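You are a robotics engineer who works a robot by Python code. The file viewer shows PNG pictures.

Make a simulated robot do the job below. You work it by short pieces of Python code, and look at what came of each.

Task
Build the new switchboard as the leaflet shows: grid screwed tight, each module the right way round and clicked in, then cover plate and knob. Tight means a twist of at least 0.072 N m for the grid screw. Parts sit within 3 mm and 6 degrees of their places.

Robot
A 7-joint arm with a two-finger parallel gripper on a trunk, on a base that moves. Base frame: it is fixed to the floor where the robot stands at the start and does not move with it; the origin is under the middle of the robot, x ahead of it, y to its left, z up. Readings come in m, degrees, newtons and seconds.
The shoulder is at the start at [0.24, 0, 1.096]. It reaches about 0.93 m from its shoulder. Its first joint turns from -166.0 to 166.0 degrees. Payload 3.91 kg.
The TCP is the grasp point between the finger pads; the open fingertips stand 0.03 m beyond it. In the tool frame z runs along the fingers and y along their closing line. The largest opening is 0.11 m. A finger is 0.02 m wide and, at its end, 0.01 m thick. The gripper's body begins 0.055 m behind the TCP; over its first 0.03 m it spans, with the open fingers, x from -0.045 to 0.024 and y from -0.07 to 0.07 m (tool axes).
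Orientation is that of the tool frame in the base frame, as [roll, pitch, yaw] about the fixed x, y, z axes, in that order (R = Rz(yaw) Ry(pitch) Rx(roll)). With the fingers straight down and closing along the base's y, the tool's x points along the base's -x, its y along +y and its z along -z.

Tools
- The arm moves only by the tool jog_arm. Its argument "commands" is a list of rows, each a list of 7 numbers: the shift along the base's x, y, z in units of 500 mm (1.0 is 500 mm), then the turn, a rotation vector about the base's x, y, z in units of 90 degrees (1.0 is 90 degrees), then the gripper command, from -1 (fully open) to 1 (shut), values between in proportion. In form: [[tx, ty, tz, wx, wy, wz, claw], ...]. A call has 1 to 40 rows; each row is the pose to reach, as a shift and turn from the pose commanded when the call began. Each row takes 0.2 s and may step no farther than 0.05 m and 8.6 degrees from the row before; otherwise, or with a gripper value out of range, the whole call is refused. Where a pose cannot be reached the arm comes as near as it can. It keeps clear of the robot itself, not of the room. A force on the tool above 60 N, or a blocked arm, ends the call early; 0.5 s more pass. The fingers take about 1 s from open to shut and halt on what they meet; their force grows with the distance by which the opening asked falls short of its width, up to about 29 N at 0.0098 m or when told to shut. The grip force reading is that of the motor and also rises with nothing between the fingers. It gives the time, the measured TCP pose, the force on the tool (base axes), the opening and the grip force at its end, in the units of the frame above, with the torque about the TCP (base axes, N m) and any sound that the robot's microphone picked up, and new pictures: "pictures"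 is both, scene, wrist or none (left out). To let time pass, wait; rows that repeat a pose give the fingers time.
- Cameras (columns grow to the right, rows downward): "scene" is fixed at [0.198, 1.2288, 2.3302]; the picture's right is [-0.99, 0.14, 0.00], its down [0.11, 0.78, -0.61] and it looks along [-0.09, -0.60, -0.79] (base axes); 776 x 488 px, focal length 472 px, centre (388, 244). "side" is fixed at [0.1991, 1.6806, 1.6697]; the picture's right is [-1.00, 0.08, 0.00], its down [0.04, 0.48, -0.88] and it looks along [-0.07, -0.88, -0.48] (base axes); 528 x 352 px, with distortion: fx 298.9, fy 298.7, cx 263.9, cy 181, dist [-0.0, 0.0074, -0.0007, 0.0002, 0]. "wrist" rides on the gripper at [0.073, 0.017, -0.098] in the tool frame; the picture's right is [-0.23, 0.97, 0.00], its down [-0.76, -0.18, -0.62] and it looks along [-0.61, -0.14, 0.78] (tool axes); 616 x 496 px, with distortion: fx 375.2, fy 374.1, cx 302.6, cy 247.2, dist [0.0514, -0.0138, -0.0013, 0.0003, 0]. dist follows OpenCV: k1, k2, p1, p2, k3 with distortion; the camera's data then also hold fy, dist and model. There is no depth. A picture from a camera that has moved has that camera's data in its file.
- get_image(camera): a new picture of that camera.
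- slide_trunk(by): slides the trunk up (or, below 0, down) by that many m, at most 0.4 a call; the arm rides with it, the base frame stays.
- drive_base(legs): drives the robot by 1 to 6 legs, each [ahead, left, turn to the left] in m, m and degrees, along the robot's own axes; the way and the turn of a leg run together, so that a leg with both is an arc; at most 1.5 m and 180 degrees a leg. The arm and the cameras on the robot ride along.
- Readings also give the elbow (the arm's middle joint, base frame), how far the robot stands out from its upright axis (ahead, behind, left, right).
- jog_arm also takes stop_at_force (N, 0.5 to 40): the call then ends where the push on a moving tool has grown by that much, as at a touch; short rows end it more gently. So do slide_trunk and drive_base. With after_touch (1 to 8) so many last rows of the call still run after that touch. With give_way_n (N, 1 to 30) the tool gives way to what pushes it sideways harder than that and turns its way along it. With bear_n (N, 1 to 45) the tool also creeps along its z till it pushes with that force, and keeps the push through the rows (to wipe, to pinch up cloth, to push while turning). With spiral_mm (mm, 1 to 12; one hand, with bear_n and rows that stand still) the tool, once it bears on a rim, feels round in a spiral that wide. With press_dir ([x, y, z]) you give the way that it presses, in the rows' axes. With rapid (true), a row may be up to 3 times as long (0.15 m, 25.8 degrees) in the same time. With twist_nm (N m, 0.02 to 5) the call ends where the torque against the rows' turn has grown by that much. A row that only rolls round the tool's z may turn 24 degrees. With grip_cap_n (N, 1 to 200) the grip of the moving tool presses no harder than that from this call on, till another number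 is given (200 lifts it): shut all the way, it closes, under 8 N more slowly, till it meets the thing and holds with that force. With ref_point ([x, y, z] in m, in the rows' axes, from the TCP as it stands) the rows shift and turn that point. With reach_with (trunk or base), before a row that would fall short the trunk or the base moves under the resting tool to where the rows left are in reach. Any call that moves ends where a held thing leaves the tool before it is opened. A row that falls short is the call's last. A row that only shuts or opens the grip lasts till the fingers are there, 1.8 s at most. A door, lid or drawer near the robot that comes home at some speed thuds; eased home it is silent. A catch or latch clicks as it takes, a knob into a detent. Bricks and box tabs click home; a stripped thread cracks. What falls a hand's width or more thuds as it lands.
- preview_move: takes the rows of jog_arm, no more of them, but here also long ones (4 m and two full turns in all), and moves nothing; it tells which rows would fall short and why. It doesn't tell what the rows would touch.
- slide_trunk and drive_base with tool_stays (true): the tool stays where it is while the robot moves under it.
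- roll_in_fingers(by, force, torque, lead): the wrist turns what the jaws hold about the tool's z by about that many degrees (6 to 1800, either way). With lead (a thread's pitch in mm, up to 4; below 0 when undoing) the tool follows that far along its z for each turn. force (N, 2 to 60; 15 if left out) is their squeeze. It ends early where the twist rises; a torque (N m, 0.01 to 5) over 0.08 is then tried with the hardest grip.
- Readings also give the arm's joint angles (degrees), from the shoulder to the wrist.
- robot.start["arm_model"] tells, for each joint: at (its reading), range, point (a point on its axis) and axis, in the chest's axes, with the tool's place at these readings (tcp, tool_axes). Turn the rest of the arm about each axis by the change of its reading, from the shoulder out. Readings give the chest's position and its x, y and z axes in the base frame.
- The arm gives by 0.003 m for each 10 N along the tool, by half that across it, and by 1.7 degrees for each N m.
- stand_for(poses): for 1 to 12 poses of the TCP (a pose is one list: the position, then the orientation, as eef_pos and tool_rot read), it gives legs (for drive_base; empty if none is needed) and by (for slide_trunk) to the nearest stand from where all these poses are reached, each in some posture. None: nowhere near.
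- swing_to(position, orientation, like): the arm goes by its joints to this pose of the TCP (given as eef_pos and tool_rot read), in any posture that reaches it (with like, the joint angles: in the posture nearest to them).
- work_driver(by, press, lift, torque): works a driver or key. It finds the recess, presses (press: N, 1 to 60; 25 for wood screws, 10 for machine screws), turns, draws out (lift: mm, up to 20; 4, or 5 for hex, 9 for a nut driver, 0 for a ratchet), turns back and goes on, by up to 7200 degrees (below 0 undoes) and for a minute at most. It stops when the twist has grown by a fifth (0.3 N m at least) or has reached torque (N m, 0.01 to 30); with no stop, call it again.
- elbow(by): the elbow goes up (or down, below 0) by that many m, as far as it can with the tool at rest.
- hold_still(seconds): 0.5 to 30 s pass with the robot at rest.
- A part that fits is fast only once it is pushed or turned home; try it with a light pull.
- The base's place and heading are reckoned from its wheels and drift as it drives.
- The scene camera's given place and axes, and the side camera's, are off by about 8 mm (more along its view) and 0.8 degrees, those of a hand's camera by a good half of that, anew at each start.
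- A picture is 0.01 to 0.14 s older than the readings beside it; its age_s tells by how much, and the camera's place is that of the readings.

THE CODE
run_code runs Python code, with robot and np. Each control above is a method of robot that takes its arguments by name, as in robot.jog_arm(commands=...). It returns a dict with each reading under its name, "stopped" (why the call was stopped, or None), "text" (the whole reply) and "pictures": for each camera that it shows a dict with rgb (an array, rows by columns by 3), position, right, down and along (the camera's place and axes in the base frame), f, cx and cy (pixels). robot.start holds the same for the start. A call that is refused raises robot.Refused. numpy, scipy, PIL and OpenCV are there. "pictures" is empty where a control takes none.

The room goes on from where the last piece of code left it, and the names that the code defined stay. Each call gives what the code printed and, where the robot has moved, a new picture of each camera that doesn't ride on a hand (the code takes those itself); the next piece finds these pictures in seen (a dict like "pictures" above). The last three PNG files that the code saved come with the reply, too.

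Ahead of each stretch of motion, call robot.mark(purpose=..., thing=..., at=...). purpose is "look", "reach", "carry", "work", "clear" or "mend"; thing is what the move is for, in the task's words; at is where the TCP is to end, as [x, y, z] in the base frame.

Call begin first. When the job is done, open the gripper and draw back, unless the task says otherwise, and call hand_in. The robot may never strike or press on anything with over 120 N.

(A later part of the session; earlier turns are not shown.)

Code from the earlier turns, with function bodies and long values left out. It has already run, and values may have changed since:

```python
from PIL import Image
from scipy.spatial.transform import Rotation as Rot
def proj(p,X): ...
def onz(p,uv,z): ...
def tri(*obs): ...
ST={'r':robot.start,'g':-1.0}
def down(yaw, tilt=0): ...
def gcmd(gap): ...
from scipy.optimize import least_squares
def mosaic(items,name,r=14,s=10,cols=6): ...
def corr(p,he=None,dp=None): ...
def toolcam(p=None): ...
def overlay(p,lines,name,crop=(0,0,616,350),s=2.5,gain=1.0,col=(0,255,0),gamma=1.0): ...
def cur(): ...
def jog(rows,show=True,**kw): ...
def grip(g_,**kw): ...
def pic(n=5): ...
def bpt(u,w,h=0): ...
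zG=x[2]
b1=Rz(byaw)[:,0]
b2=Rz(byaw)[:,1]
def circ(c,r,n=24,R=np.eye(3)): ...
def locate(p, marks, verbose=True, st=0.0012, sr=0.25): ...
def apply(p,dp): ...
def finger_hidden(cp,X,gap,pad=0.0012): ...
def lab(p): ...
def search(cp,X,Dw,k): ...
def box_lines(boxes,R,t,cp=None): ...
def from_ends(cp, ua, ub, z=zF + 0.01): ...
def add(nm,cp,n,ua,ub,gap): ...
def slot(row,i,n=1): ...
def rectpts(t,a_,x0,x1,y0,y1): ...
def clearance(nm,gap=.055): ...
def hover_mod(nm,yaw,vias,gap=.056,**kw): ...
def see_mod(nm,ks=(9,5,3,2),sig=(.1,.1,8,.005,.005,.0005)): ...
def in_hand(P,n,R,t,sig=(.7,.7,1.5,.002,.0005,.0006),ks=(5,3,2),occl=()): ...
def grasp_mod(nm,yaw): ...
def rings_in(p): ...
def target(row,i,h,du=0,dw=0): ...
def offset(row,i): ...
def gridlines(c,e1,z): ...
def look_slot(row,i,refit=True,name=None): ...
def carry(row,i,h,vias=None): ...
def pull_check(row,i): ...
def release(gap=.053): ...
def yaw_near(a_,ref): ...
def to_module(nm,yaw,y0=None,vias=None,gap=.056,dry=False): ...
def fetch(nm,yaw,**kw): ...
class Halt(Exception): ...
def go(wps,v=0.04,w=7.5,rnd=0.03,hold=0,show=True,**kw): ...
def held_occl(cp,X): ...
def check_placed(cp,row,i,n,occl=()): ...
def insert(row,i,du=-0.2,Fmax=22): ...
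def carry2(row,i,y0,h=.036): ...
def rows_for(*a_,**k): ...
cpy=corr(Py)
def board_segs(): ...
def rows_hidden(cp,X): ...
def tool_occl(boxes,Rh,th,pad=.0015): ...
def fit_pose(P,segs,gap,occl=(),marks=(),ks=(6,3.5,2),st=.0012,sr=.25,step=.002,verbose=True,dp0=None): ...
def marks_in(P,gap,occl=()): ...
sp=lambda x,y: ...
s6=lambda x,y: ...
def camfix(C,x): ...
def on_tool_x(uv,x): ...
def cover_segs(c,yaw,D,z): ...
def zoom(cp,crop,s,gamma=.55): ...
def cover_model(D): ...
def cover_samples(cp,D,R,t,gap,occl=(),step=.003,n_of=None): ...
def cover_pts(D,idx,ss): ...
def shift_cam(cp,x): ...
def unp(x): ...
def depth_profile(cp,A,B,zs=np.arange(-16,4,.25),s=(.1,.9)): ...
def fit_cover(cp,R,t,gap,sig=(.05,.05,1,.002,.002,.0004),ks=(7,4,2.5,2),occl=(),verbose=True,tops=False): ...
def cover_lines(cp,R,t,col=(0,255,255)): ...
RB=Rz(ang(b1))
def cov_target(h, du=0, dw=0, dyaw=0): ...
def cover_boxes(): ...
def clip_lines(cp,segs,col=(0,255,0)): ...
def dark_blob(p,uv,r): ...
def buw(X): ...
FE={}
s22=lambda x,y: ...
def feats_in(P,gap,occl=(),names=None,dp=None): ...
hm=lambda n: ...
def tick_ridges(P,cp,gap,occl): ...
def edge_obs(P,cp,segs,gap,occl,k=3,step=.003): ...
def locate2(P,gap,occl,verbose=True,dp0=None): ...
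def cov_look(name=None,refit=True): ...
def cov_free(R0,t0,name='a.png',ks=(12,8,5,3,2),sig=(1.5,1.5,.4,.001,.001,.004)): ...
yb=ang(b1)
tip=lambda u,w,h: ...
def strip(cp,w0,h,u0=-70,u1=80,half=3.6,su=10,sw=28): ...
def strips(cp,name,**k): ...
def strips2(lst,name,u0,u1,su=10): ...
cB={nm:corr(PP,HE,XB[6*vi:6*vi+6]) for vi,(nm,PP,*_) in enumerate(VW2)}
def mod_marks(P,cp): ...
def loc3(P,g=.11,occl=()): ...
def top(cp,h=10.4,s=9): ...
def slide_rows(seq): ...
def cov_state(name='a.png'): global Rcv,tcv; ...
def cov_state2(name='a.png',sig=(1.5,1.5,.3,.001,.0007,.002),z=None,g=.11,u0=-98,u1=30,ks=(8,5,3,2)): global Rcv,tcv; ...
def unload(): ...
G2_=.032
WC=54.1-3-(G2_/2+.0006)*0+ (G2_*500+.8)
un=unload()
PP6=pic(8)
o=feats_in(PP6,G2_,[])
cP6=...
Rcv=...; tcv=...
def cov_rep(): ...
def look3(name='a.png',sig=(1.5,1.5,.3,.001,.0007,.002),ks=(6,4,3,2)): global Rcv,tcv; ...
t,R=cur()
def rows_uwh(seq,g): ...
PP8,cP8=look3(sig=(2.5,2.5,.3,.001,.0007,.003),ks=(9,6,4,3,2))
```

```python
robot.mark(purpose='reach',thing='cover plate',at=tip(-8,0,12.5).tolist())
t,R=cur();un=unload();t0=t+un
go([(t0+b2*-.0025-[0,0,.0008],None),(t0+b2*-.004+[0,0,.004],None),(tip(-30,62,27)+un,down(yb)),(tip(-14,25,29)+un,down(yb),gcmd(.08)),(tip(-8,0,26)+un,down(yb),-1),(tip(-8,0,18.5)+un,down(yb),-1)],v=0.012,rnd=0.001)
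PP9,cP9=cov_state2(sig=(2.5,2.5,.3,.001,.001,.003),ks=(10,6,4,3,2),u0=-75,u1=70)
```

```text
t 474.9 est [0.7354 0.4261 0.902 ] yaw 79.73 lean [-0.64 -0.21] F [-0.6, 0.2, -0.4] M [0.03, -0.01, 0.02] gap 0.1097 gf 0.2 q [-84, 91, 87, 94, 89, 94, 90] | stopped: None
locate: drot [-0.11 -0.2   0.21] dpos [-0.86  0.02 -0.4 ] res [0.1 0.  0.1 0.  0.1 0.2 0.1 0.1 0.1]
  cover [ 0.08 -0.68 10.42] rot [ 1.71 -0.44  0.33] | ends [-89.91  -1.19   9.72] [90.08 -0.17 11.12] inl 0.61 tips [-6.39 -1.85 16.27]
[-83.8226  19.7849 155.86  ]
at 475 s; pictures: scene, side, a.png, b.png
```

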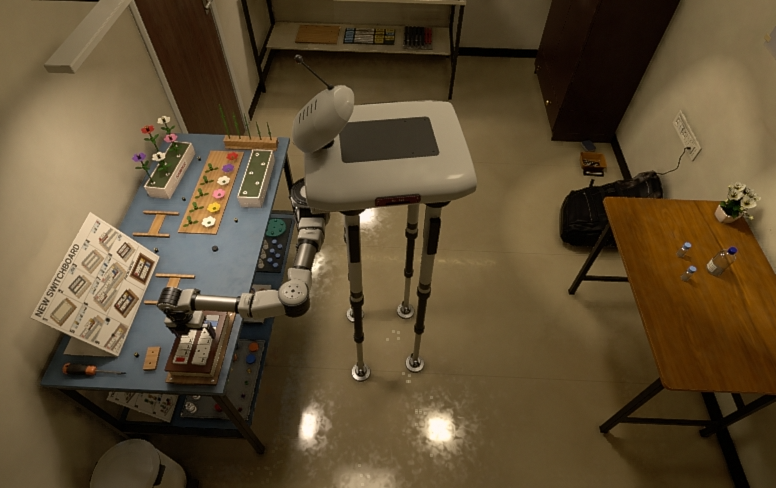

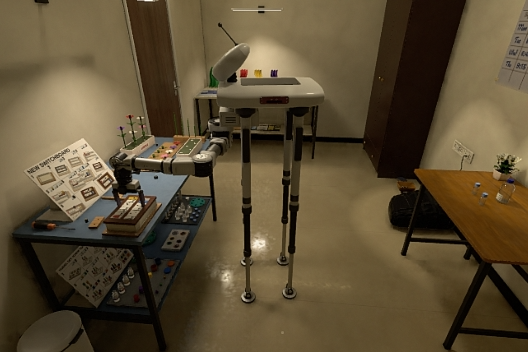

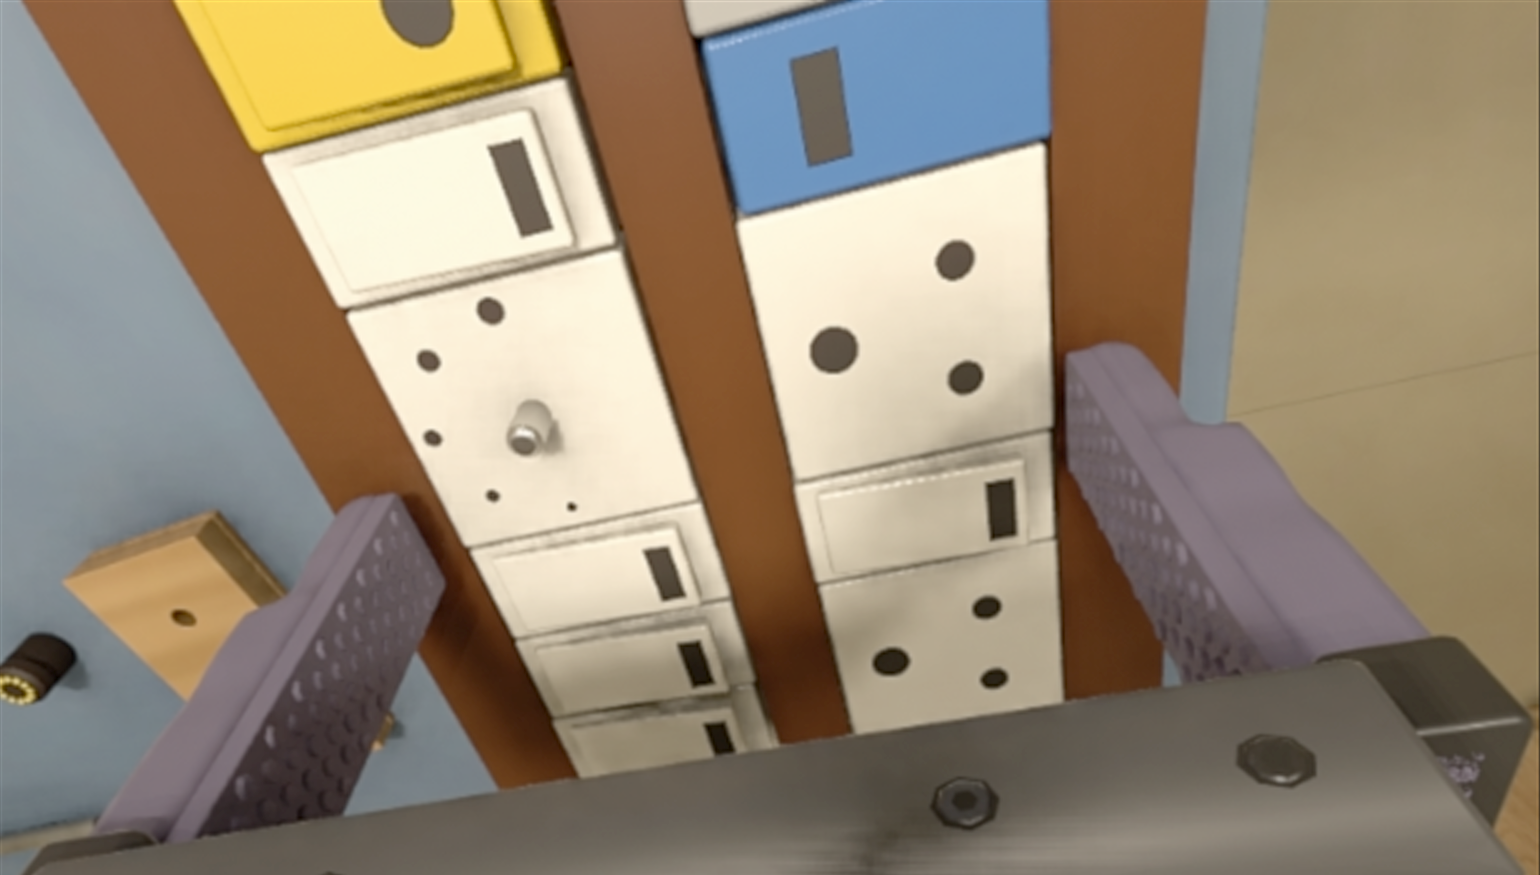

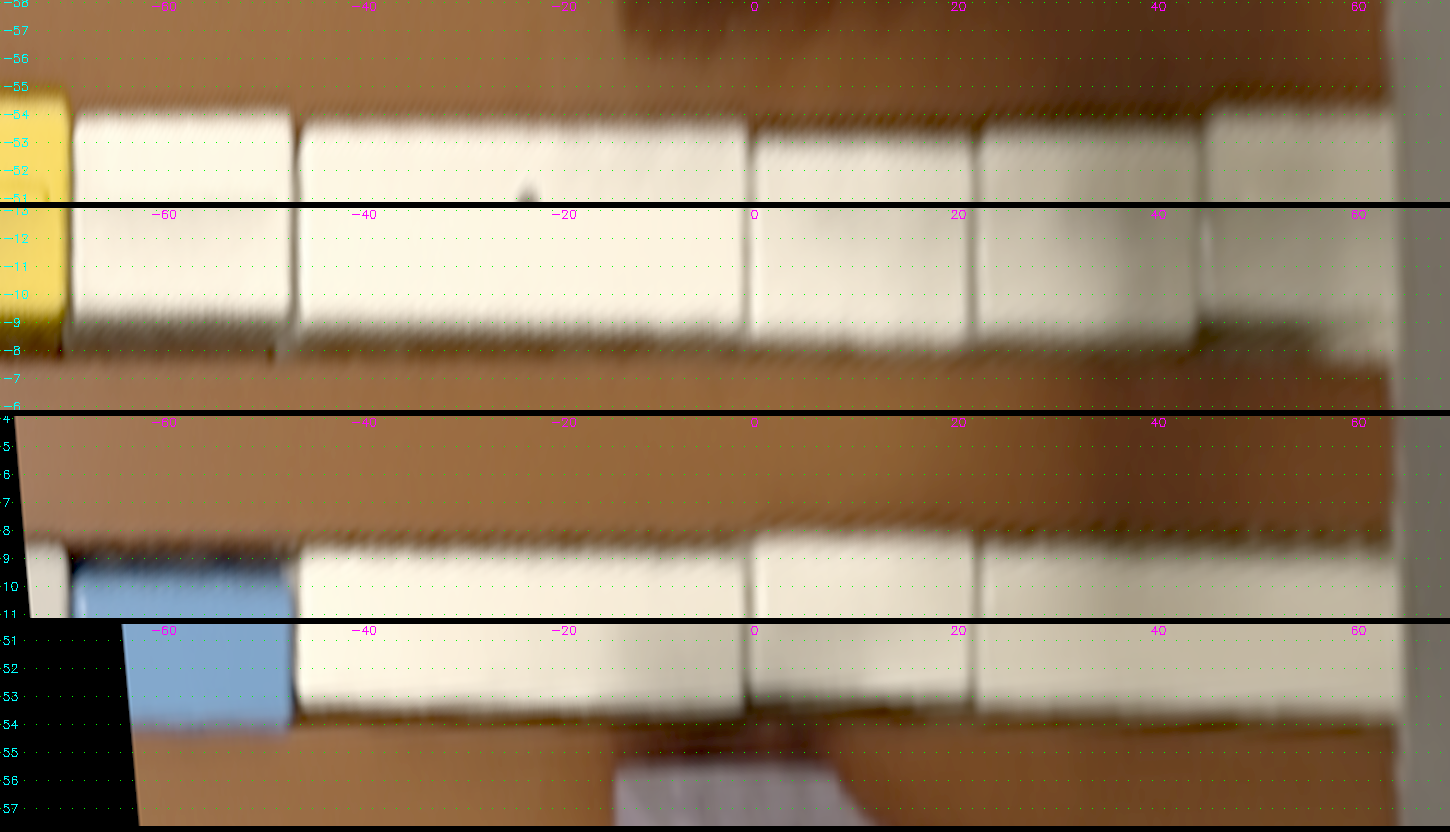

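```python
robot.mark(purpose='work',thing='cover plate',at=tip(0,0,7).tolist())
r=go([(tip(-1,-.2,13.5),down(yb)),(tip(-1,-.2,-5),down(yb))],v=0.0025,rnd=0.001,stop_at_force=28);print(r['text'][:400])
def cov_outer(P,cp,z0,g=.11,ks=(14,9,5,3,2),sig=(1.5,1.5,.1,.0005,.0003,.004)):
    global Rcv,tcv
    def inner(cp_,X):
        q=np.array([buw(x_) for x_ in X]);return (np.abs(q[:,0])<100)&(np.abs(q[:,1])<62)
    Rcv,tcv,q=fit_cover(cp,RB,bpt(0,-.1,z0),g,sig=sig,ks=ks,occl=[inner],verbose=True)
    e=np.degrees(Rot.from_matrix(RB.T@Rcv).as_rotvec());print('  cover',buw(tcv).round(2),'rot',e.round(2),'tips',(buw(cur()[0])-[0,0,30.5]).round(2))
PP10=pic(8);cP10=apply(PP10,loc3(PP10));cov_outer(PP10,cP10,(cur()[0][2]-.0305-zG)*1e3);overlay(cP10,[],'a.png',gamma=.7);
```

```text
t 477.3 est [0.7322 0.4321 0.8936] yaw 79.81 lean [0.05 0.28] F [-0.2, 0.4, 20.5] M [-0.06, -0.08, -0.04] gap 0.1092 gf 0.0 q [-85, 90, 88, 94, 90, 92, 91] | stopped: None
   > heard: snap
time_s: 477.3
eef_pos: [0.7327, 0.4321, 0.8938]
tool_rot: [-180.0, 0.3, -100.2]
force: [-0.2, 0.4, 20.5]
moment: [-0.06, -0.08, -0.04]
finger_gap: 0.1092
gripper_force: 0.0
joint angles: [-85.0, 90.0, 87.6, 94.4, 90.0, 92.5, 90.7]
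elbow: [0.3706, 0.4536, 1.0813]
joints allow a turn about the tool's z of: [80.0, -260.0]
trunk travel left (down, up): [-0.595, 0.087]
robot x, y, heading: [0.064, 0.10
locate: drot [-0.08 -0.14  0.16] dpos [ 0.01 -0.19 -0.78] res [0.1 0.1 0.1 0.1 0.1 0.1 0.1 0.2 0.2]
 cover fit: n 68 inl 1.00 d [-0.04  0.    0.28] rot [ 0.03  0.21 -0.01] {'o0': (-0.0, 45), 'o2': (0.0, 23)}
  cover [-0.   -0.06  7.84] rot [ 0.21  0.01 -0.01] tips [-1.07  1.43  7.56]
at 477 s; pictures: scene, side, a.png
```

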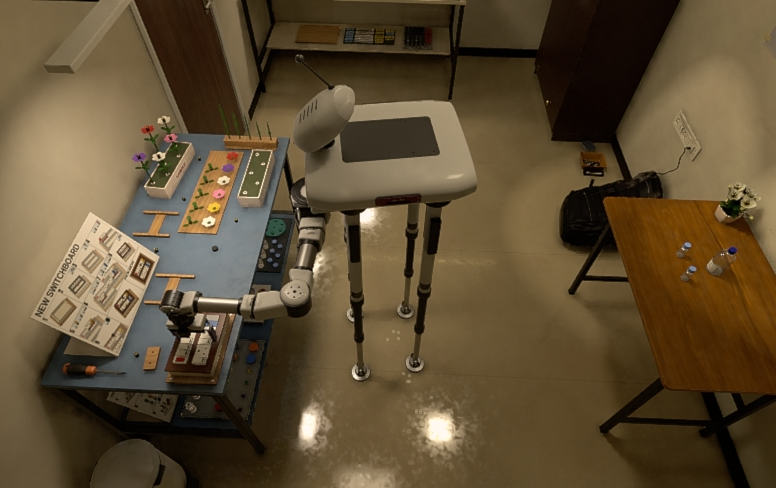

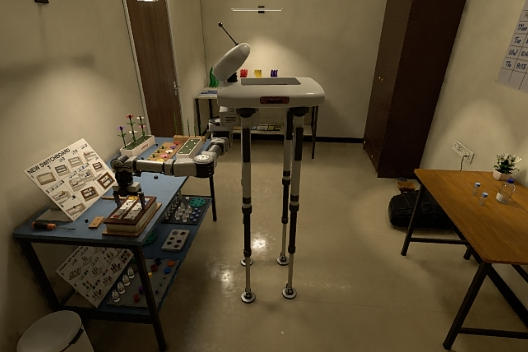

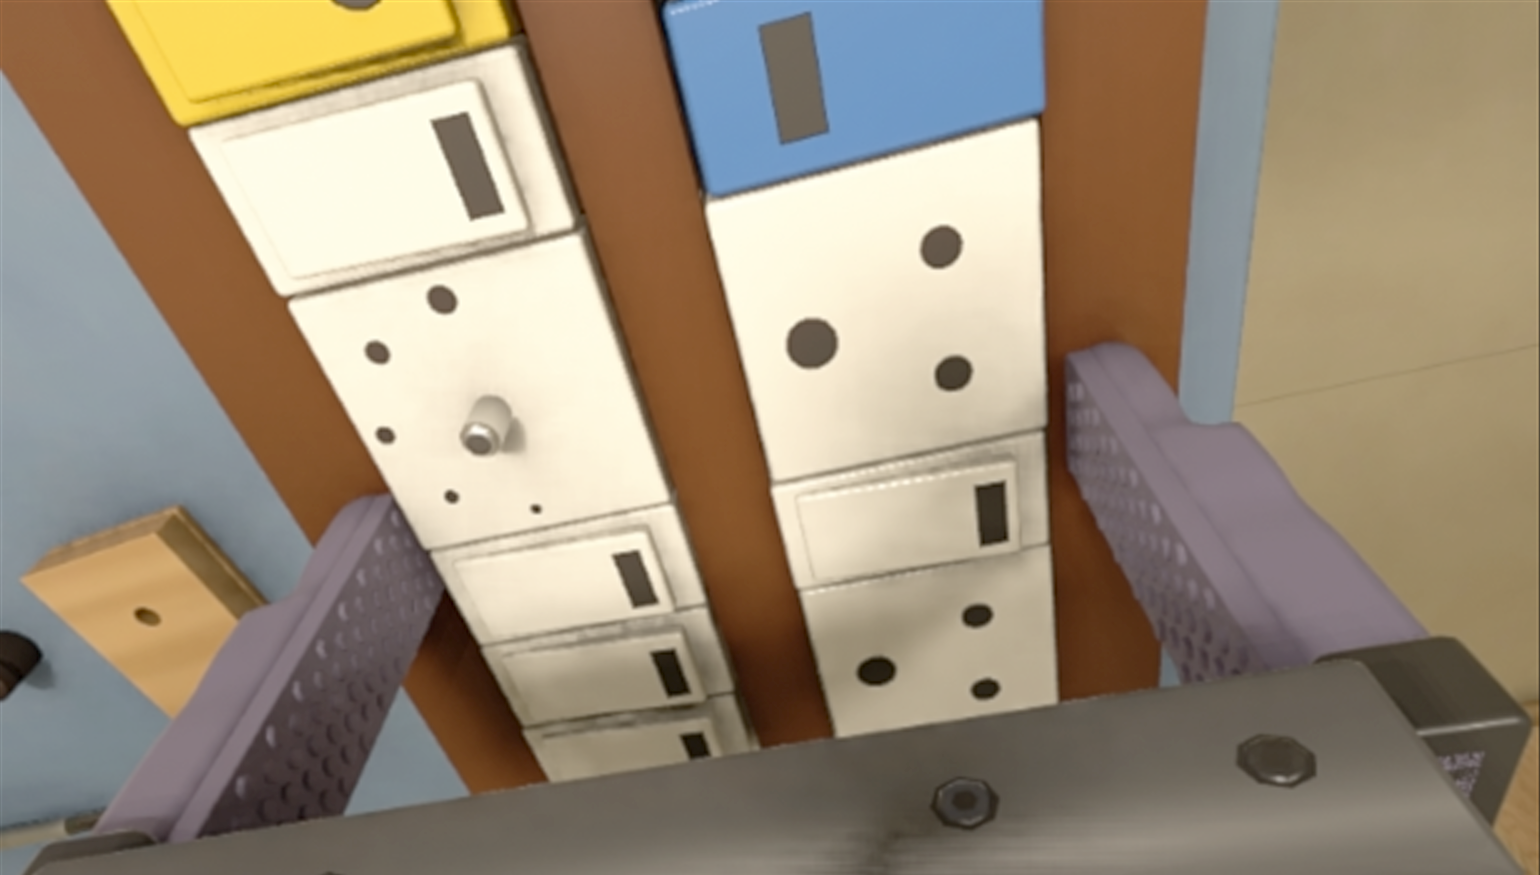

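```python
KN=np.array([.7277,.0065,.8097]);yk=yb
robot.mark(purpose='reach',thing='knob',at=[KN[0],KN[1],.832])
t,R=cur();un=unload()
go([(t+un+[0,0,.04],None),(np.r_[(t[:2]+KN[:2])/2,.93]+un,down(yk),gcmd(.07)),(np.r_[KN[:2],.89]+un,down(yk),gcmd(.04)),(np.r_[KN[:2],.858]+un,down(yk),gcmd(.04))],v=0.042,w=8.2,rnd=0.02)
K1_=pic(6);cK1=corr(K1_);u=proj(cK1,KN)
a1=overlay(cK1,[],None,(u[0]-60,u[1]-60,u[0]+60,u[1]+60),7,gamma=.5);u2=proj(cpy,KN);a2=overlay(cpy,[],None,(u2[0]-60,u2[1]-60,u2[0]+60,u2[1]+60),7,gamma=.5)
Image.fromarray(np.hstack([a1,a2])).save('a.png');print(u,u2)
```

```text
t 480.5 est [0.7281 0.0069 0.8549] yaw 79.94 lean [-0.39  0.12] F [0.6, 0.0, -0.1] M [0.02, -0.01, 0.0] gap 0.0406 gf 0.1 q [-46, 90, 92, 117, 91, 88, 29] | stopped: None
[291.7431 174.3074] [426.0993 197.5215]
at 481 s; pictures: scene, side, a.png
```

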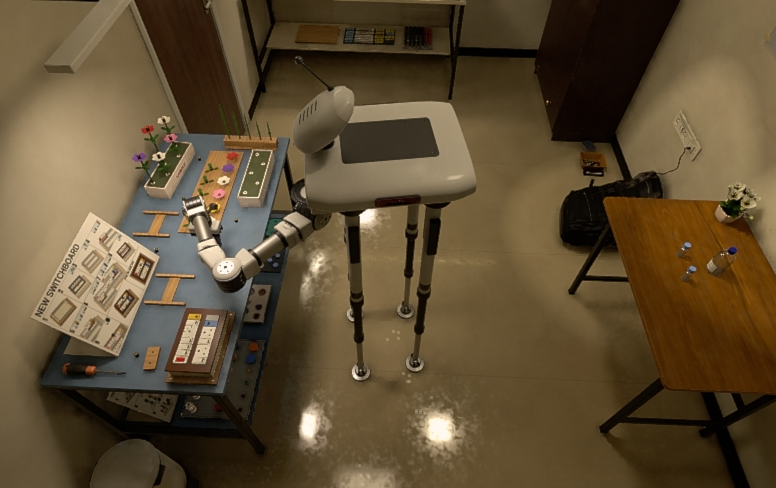

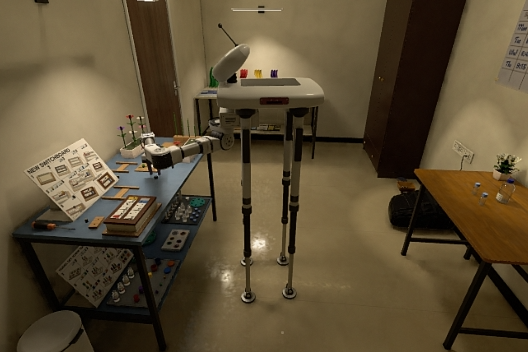

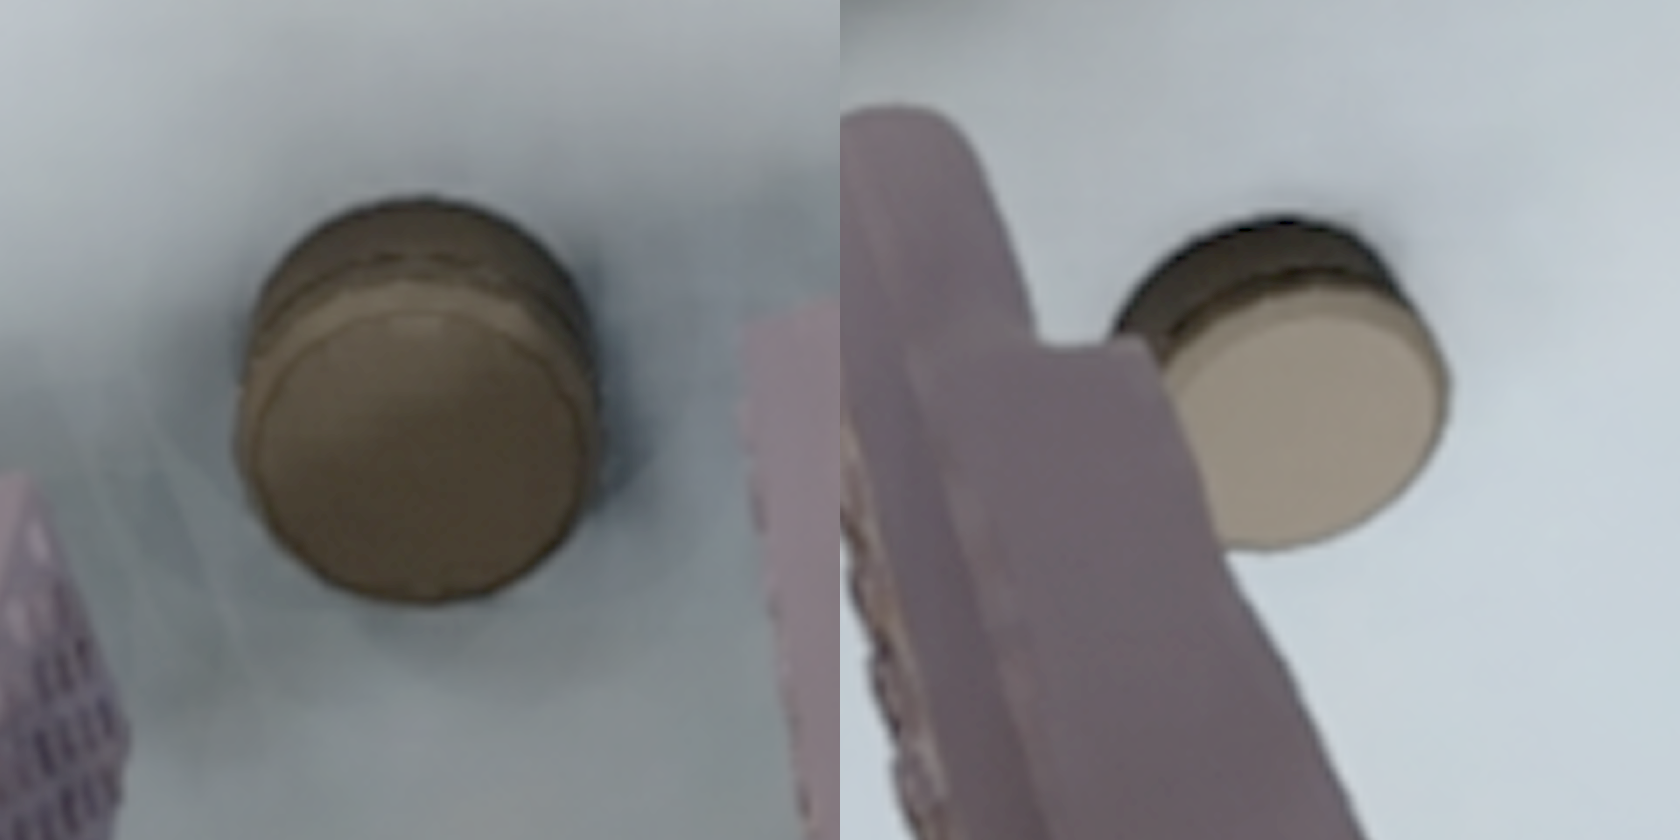

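```python
z7=lambda x,y:np.array([u[0]-60+x/7,u[1]-60+y/7])
def circ_fit(cp,px,z):
    X=np.array([onz(cp,p,z) for p in px])[:,:2];s=least_squares(lambda x:np.linalg.norm(X-x[:2],axis=1)-x[2],np.r_[X.mean(0),.01]);return s.x,np.abs(s.fun).max()*1e3
bot=[z7(*p) for p in[(420,196),(320,232),(265,305),(520,230),(580,305),(370,205),(470,204)]]
tp=[z7(*p) for p in[(420,312),(255,445),(585,450),(420,603),(300,350),(540,350),(300,555),(540,555)]]
print('bottom',circ_fit(cK1,bot,.7995))
for z in(.809,.811,.812,.813):print(z,circ_fit(cK1,tp,z))
# spindle top from the stored board views
sp_c=bpt(-22.55,-31.35,20.5)
mosaic([(c_,proj(c_,sp_c),n_) for n_,c_ in(('P11',cB['P11']),('P13',cB['P13']),('P14',cB['P14']),('P16',cB['P16']),('10',cP10),('8',cP8))],'a.png',r=22,s=12,cols=3)
```

```text
bottom (array([0.7278, 0.007 , 0.0111]), np.float64(0.11238199634985326))
0.809 (array([0.7291, 0.0096, 0.0108]), np.float64(0.30378705847659143))
0.811 (array([0.7286, 0.0086, 0.0107]), np.float64(0.29985083278778746))
0.812 (array([0.7284, 0.0081, 0.0106]), np.float64(0.2978827199466051))
0.813 (array([0.7281, 0.0076, 0.0105]), np.float64(0.2959146071185442))
at 481 s; pictures: a.png
```

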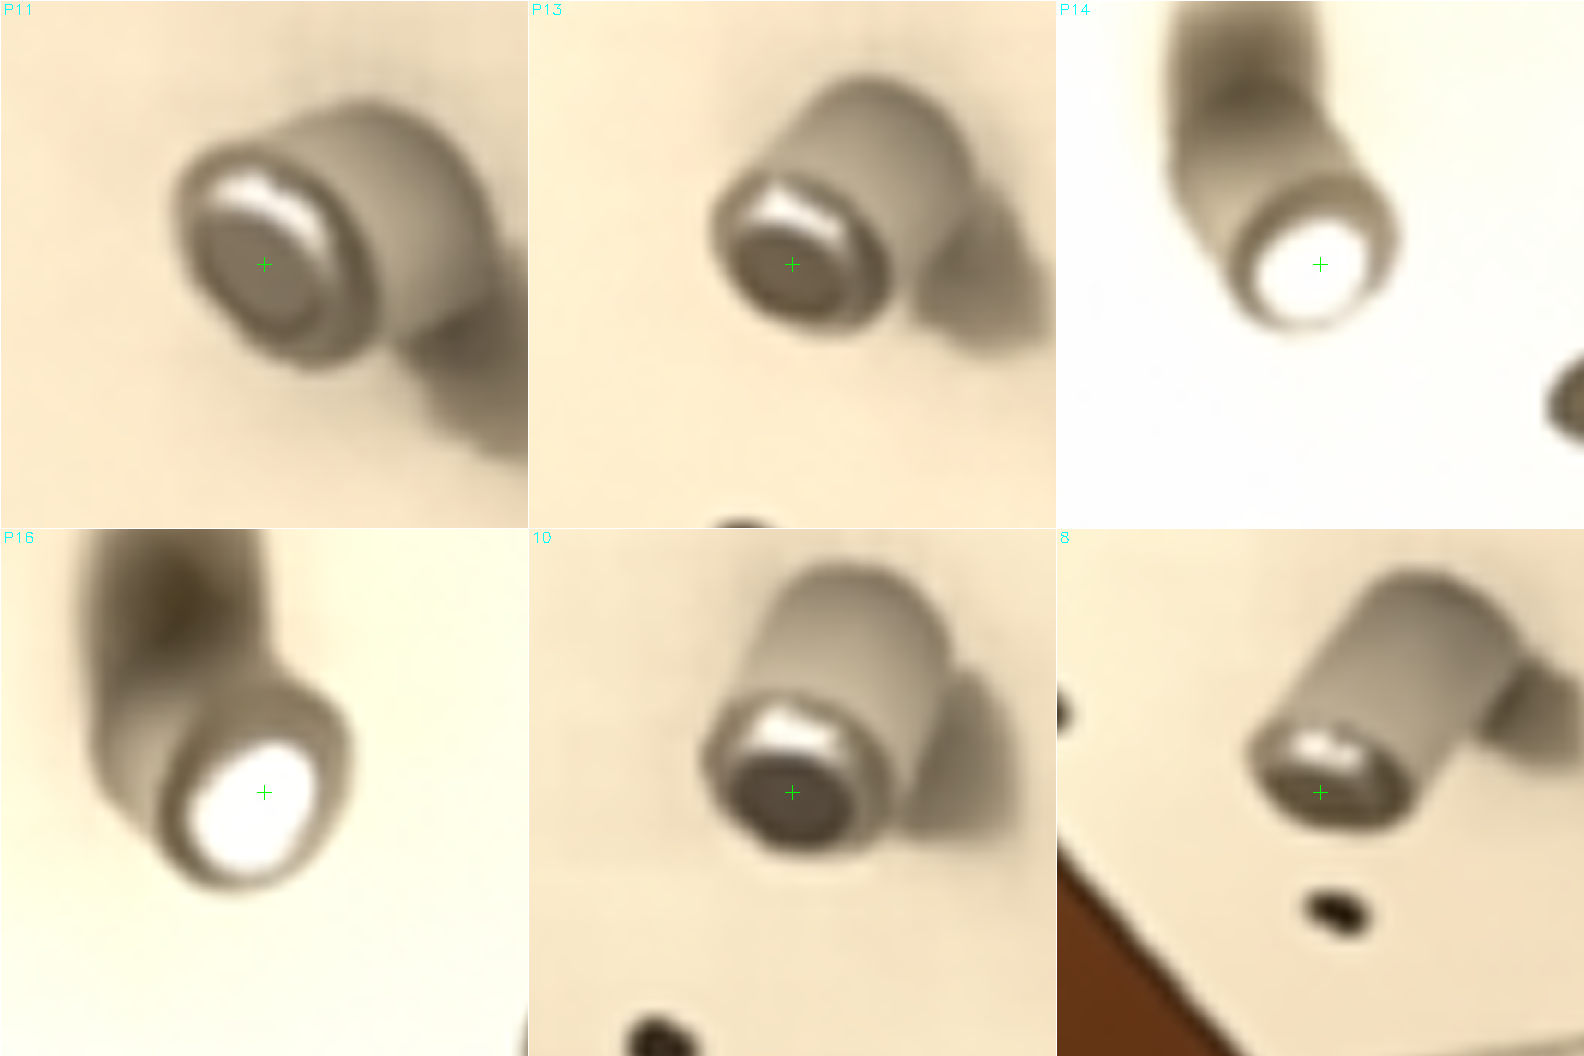

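```python
obs=[(cB['P11'],(-7,8)),(cB['P13'],(-3,8)),(cB['P14'],(-9,8)),(cB['P16'],(-12,16)),(cP10,(0,11))]
X,e=tri(*[(c_,proj(c_,sp_c)+np.array(d)/12) for c_,d in obs]);SP=buw(X);print('spindle top',SP.round(2),e)
KN=np.array([.7278,.0070,.7995]);KR=.0112;KH=.0143
def knob_fit(cp,c,R=np.eye(3),sig=(.003,.003,.0004),ks=(6,4,2.5),gap=.04,verbose=True,occl=()):
    c0=np.array(c,float);x=np.zeros(3);a_=np.linspace(0,2*np.pi,72,endpoint=False);E=np.c_[np.cos(a_),np.sin(a_),0*a_]@R.T;T=np.c_[-np.sin(a_),np.cos(a_),0*a_]@R.T;up=R[:,2]
    for k in ks:
        v=cp['position']-(c0+x);v-=up*(v@up);v/=np.linalg.norm(v);fr=E@v
        Pn=np.vstack([(E*KR)[fr>.3],(E*.0104+up*KH)[fr<-.55]]);D=np.vstack([T[fr>.3],T[fr<-.55]]);k_=~finger_hidden(cp,c0+x+Pn,gap,pad=.0005)
        Pn,D=Pn[k_],D[k_];tg,nr,ok,G=search(cp,c0+x+Pn,D,k);Pn,tg,nr=Pn[ok],tg[ok],nr[ok]
        raw=lambda x:((proj(cp,c0+x+Pn)-tg)*nr).sum(1)
        x=least_squares(lambda x:np.r_[np.sign(raw(x))*np.sqrt(np.log1p((raw(x)/.5)**2))*.7,x/np.array(sig)],x,x_scale=1e-3).x
    e=raw(x)
    if verbose: print('  knob fit n %d inl %.2f'%(len(e),(np.abs(e)<.8).mean()),(x*1e3).round(2))
    return c0+x,float((np.abs(e)<.8).mean())
def knob_show(cp,c,R=np.eye(3),extra=[],half=60,s=5):
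    u=proj(cp,c+R[:,2]*.005);return overlay(cp,[circ(c,KR,36,R),circ(c+R[:,2]*KH,.0104,36,R)]+extra,None,(u[0]-half,u[1]-half,u[0]+half,u[1]+half),s,gamma=.55)
KN,q=knob_fit(cK1,KN);ims=[knob_show(cK1,KN)];KN[2]=.7995
pk=KN+[0,0,.034]
go([(pk+[0,0,.008],down(yk)),(pk,down(yk))],v=0.012,rnd=0.004)
K2_=pic(5);cK2=corr(K2_);KN,q=knob_fit(cK2,KN);ims.append(knob_show(cK2,KN));tt,Rt_=cur();d=Rt_.T@(KN-tt);print('in tool',(d*1e3).round(2))
if q>.6 and np.abs(d[:2]).max()<.004:
    if abs(d[0])>.0012 or abs(d[1])>.002:
        sh=Rt_@[d[0],d[1],0];jog([[*(sh/.5),0,0,0,ST['g']],[*(sh/.5),0,0,0,1]]);d[:2]=0
    else: grip(1.0)
    K3_=pic(5);qk=toolcam(K3_);RK=down(0).T;kt,q=knob_fit(qk,[d[0],0,d[2]],RK,sig=(.002,.0007,.0007),gap=ST['r']['finger_gap']);print('held at',(kt*1e3).round(2));ims.append(knob_show(qk,kt,RK))
Image.fromarray(np.hstack(ims)).save('a.png')
```

```text
spindle top [-22.54 -30.99  21.41] [0.59, 0.29, 0.6, 0.8, 0.38]
  knob fit n 52 inl 0.48 [ 0.   -0.35  0.36]
t 481.4 est [0.7275 0.0067 0.8358] yaw 79.30 lean [-0.08 -0.02] F [-0.4, 0.5, 0.2] M [-0.01, 0.01, 0.0] gap 0.0406 gf 0.0 q [-46, 89, 95, 118, 93, 86, 29] | stopped: None
  knob fit n 51 inl 0.47 [-0.1  -0.37  0.47]
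in tool [ 0.39 -0.33 35.81]
at 481 s; pictures: scene, side, a.png
```

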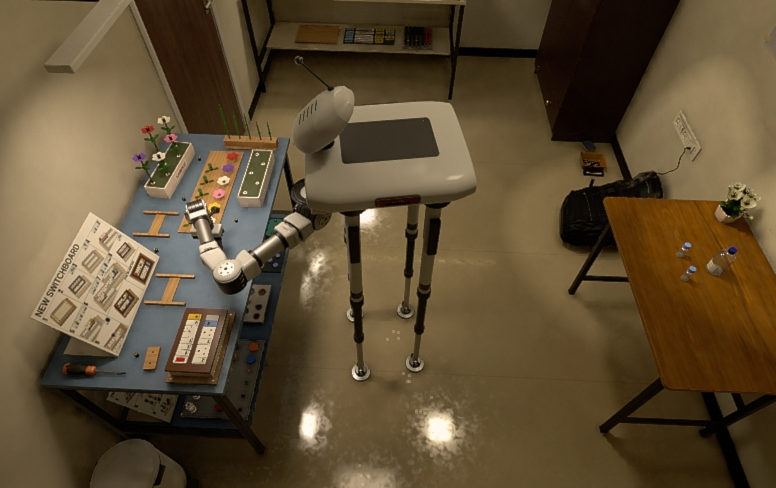

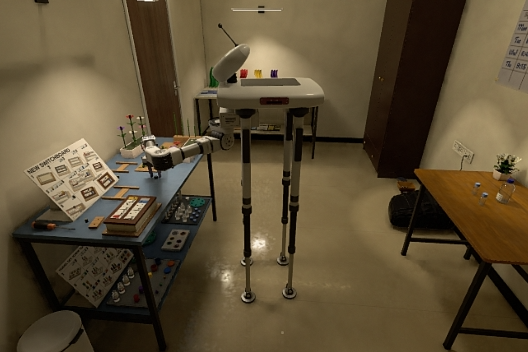

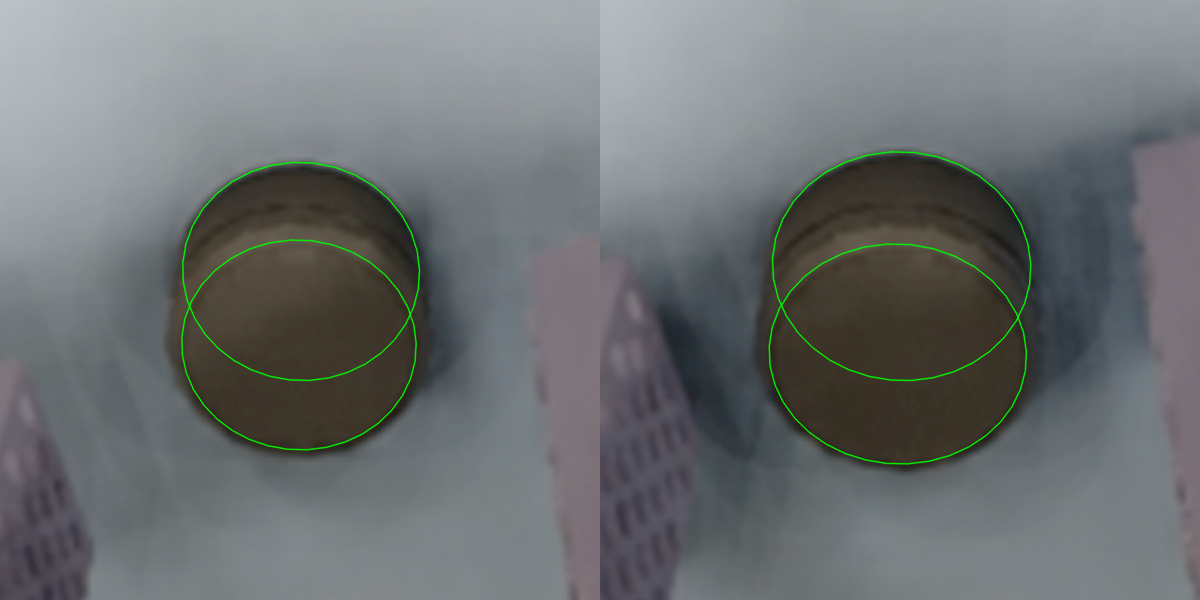

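```python
grip(1.0);K3_=pic(6);qk=toolcam(K3_);RK=down(0).T
from scipy.spatial import ConvexHull
def sil_obs(cp,c,R,KD,gap,k):
    a_=np.linspace(0,2*np.pi,90,endpoint=False);E=np.c_[np.cos(a_),np.sin(a_),0*a_];T=np.c_[-np.sin(a_),np.cos(a_),0*a_]
    ring=np.repeat([0,1,2],90);A=np.tile(np.arange(90),3);Pn=sil_pts(KD,ring,E[A]);uv=proj(cp,c+Pn@R.T);hv=ConvexHull(uv).vertices
    hv=hv[~finger_hidden(cp,c+Pn[hv]@R.T,gap,pad=.0008)];tg,nr,ok,G=search(cp,c+Pn[hv]@R.T,T[A[hv]]@R.T,k)
    return ring[hv][ok],E[A[hv]][ok],tg[ok],nr[ok]
def sil_pts(KD,ring,E):
    r=np.array([KD[0],KD[0],KD[0]-.0013])[ring];h=np.array([0,KD[1]-.0015,KD[1]])[ring];return E*r[:,None]+np.c_[0*h,0*h,h]
vs=[(cK1,.04),(cK2,.04)];x=np.r_[.0117,.015,.7278,.0068,.7277,.0065]
for k in(4,3,2):
    ob=[sil_obs(cp,np.r_[x[2+2*i:4+2*i],.7995],np.eye(3),x[:2],g,k) for i,(cp,g) in enumerate(vs)]
    rs=lambda x:np.concatenate([((proj(vs[i][0],np.r_[x[2+2*i:4+2*i],.7995]+sil_pts(x[:2],rg,E))-tg)*nr).sum(1) for i,(rg,E,tg,nr) in enumerate(ob)])
    x=least_squares(rs,x,x_scale=1e-3,loss='soft_l1',f_scale=.4).x
KD=x[:2];print((x*1e3).round(2),np.abs(rs(x)).mean().round(2),ST['r']['finger_gap']);KR,KH=KD
tt,Rt_=cur();kt0=Rt_.T@(np.r_[x[4:6],.7995]-tt);print('before grip',(kt0*1e3).round(2))
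def knob_in_hand(P,k0,sig=(.001,.0005,.0004)):
    q_=toolcam(P);x=np.array(k0,float)
    for k in(4,2.5):
        rg,E,tg,nr=sil_obs(q_,x,RK,KD,ST['r']['finger_gap'],k);rs=lambda x:((proj(q_,x+sil_pts(KD,rg,E)@RK.T)-tg)*nr).sum(1)
        x=least_squares(lambda x:np.r_[rs(x)/.6,(x-k0)/sig],x,x_scale=1e-3,loss='soft_l1').x
    print('  knob in hand',(x*1e3).round(2),'n',len(rg),'err %.2f'%np.abs(rs(x)).mean());return x
kt=knob_in_hand(K3_,kt0*[1,0,1])
Image.fromarray(np.hstack([knob_show(cK2,np.r_[x[4:6],.7995]),knob_show(qk,kt,RK)])).save('a.png')
```

```text
t 482.2 est [0.7275 0.0067 0.8358] yaw 79.30 lean [-0.08 -0.02] F [0.1, 0.8, 0.4] M [0.01, 0.01, 0.01] gap 0.0229 gf 29.4 q [-46, 89, 95, 118, 93, 86, 29] | stopped: None
   > mean force: [0.17, -0.13, -0.16]
[ 12.04  13.33 728.18   7.59 728.12   7.32] 0.15 0.0229
before grip [-0.71 -0.55 36.28]
  knob in hand [-0.51 -0.07 36.05] n 53 err 0.15
at 482 s; pictures: scene, side, a.png
```

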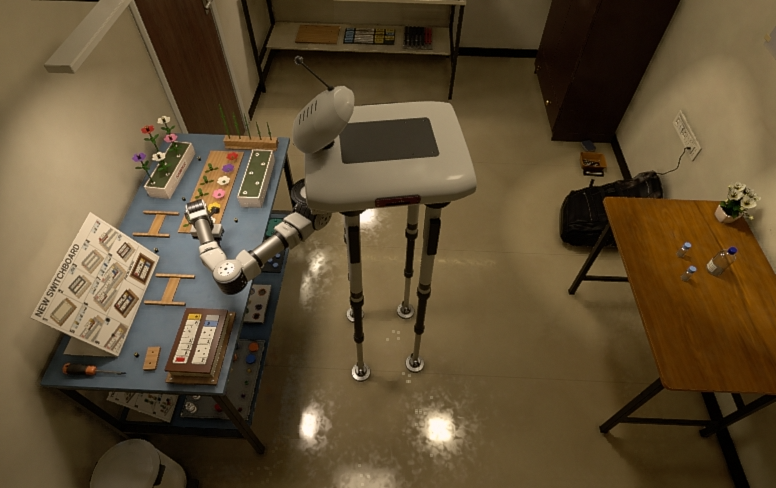

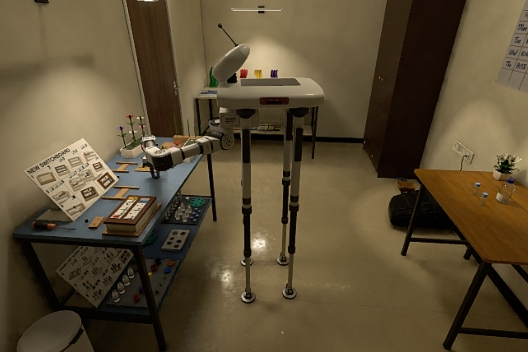

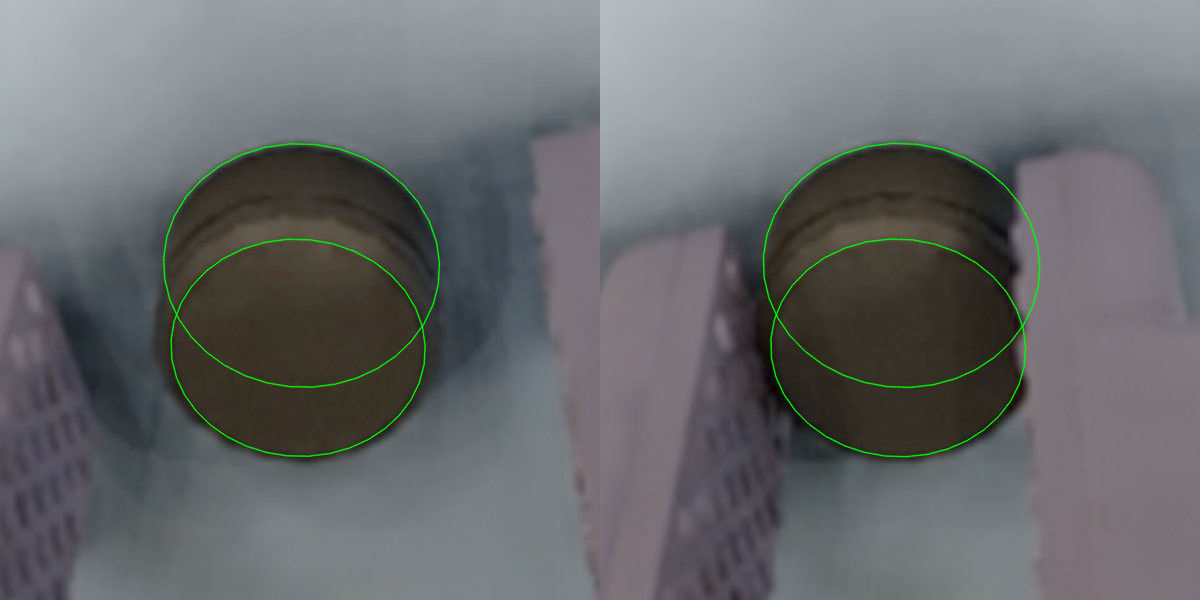

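```python
SU,SW=-22.55,-31.15;Rk=down(yb)
kpos=lambda h,du=0,dw=0:bpt(SU+du,SW+dw,h)-Rk@kt
robot.mark(purpose='carry',thing='knob',at=kpos(11).tolist())
t,R=cur();p=kpos(31)
go([(t+[0,0,.05],None),(np.r_[t[:2]*.6+p[:2]*.4,.94],Rk),(np.r_[p[:2],.942],Rk),(p,Rk)],v=0.042,rnd=0.02)
def knob_occl(cp,X):
    return tool_occl([(-KR,KR,-KR,KR,0,KH)],RK,kt,0)(cp,X)
def knob_look(name='a.png',refit=True):
    global kt
    P=pic(6);g=ST['r']['finger_gap']
    if refit: k2=knob_in_hand(P,kt,sig=(.0004,.0003,.0003))
    o=feats_in(P,g,[knob_occl]);o={k:v for k,v in o.items() if k not in('m03','m13','k2e','k2b','usb')};print(list(o))
    cp=apply(P,locate(P,[(bpt(*FE[k][0]),v) for k,v in o.items()],True,st=.0015,sr=.25));tt,Rt_=cur();c=tt+Rt_@kt;d=buw(c)-[SU,SW,0]
    print('  knob - spindle: u %.2f w %.2f, bottom h %.2f'%tuple(d),'lean',np.degrees(Rot.from_matrix(RB.T@Rt_@Rk.T@RB).as_rotvec()).round(2))
    overlay(cp,[circ(bpt(SU,SW,21.4),.003),circ(bpt(SU,SW,10.6),.003),(circ(c,KR,36),(0,255,255))],name,(100,20,540,320),3,gamma=.7);return P,cp,d
P,cp,d=knob_look()
```

```text
t 485.3 est [0.7608 0.4039 0.9235] yaw 79.82 lean [ 0.05 -0.1 ] F [-0.2, 0.8, 0.5] M [0.01, 0.02, -0.02] gap 0.0228 gf 28.8 q [-80, 92, 85, 93, 88, 95, 87] | stopped: None
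  knob in hand [-0.66 -0.06 36.36] n 64 err 0.30
['m06', 'rg5', 'rg4', 'k1a', 'k1b', 'k2a', 'k1e']
locate: drot [-0.08 -0.06  0.22] dpos [ 0.12 -0.37 -0.6 ] res [0.2 0.1 0.  0.1 0.1 0.1 0.2]
  knob - spindle: u -0.97 w -0.77, bottom h 32.01 lean [-0.13  0.16  0.16]
at 485 s; pictures: scene, side, a.png
```

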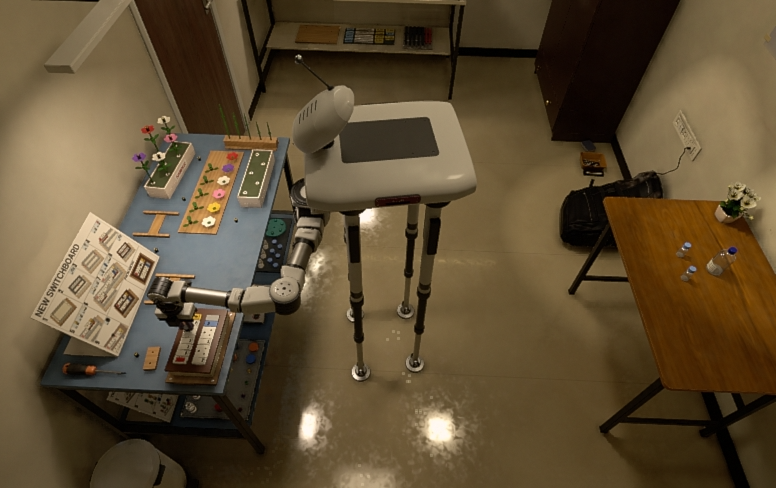

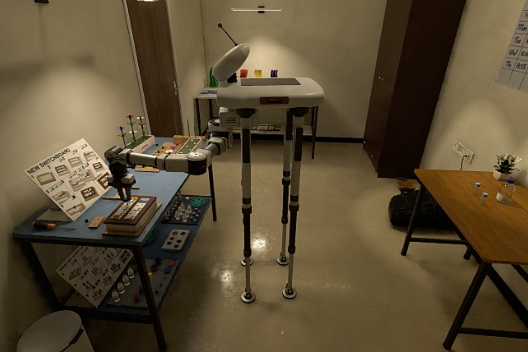

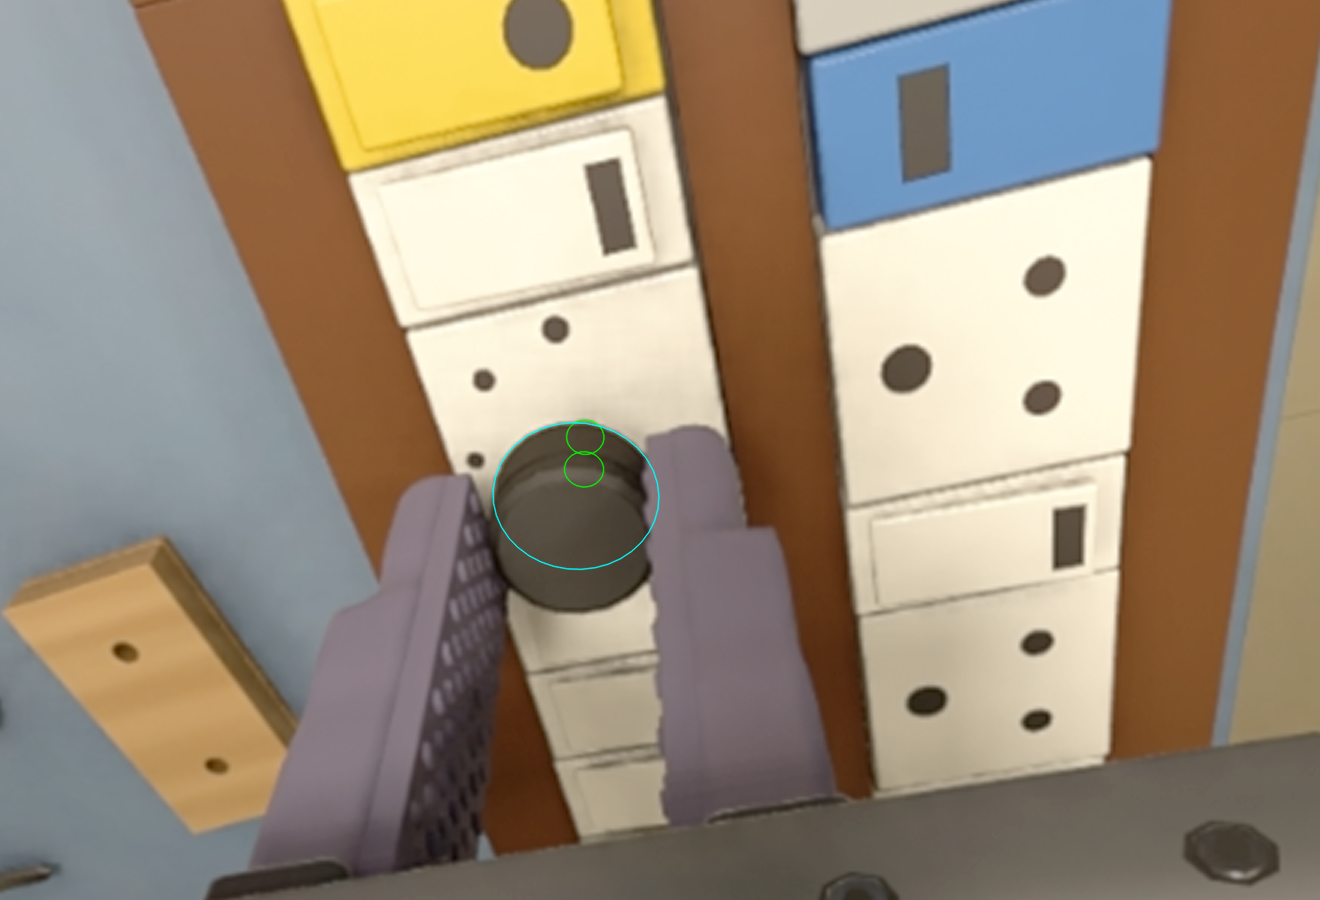

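```python
go([(kpos(28,-.5,-.4),Rk),(kpos(24,-.5,-.4),Rk)],v=0.004,rnd=0.001)
P,cp,d=knob_look(refit=False)
```

```text
t 486.2 est [0.7607 0.4047 0.9145] yaw 79.84 lean [ 0.01 -0.06] F [0.2, -0.7, -0.4] M [-0.01, 0.02, 0.0] gap 0.0228 gf 29.1 q [-80, 91, 85, 93, 88, 94, 88] | stopped: None
['m06', 'rg5', 'rg4', 'k1a', 'k1b', 'k2a', 'k1e']
locate: drot [-0.09 -0.08  0.23] dpos [ 0.3   0.14 -0.24] res [0.2 0.2 0.1 0.1 0.1 0.1 0.2]
  knob - spindle: u 0.29 w -0.58, bottom h 23.44 lean [-0.11  0.14  0.19]
at 486 s; pictures: scene, side, a.png
```

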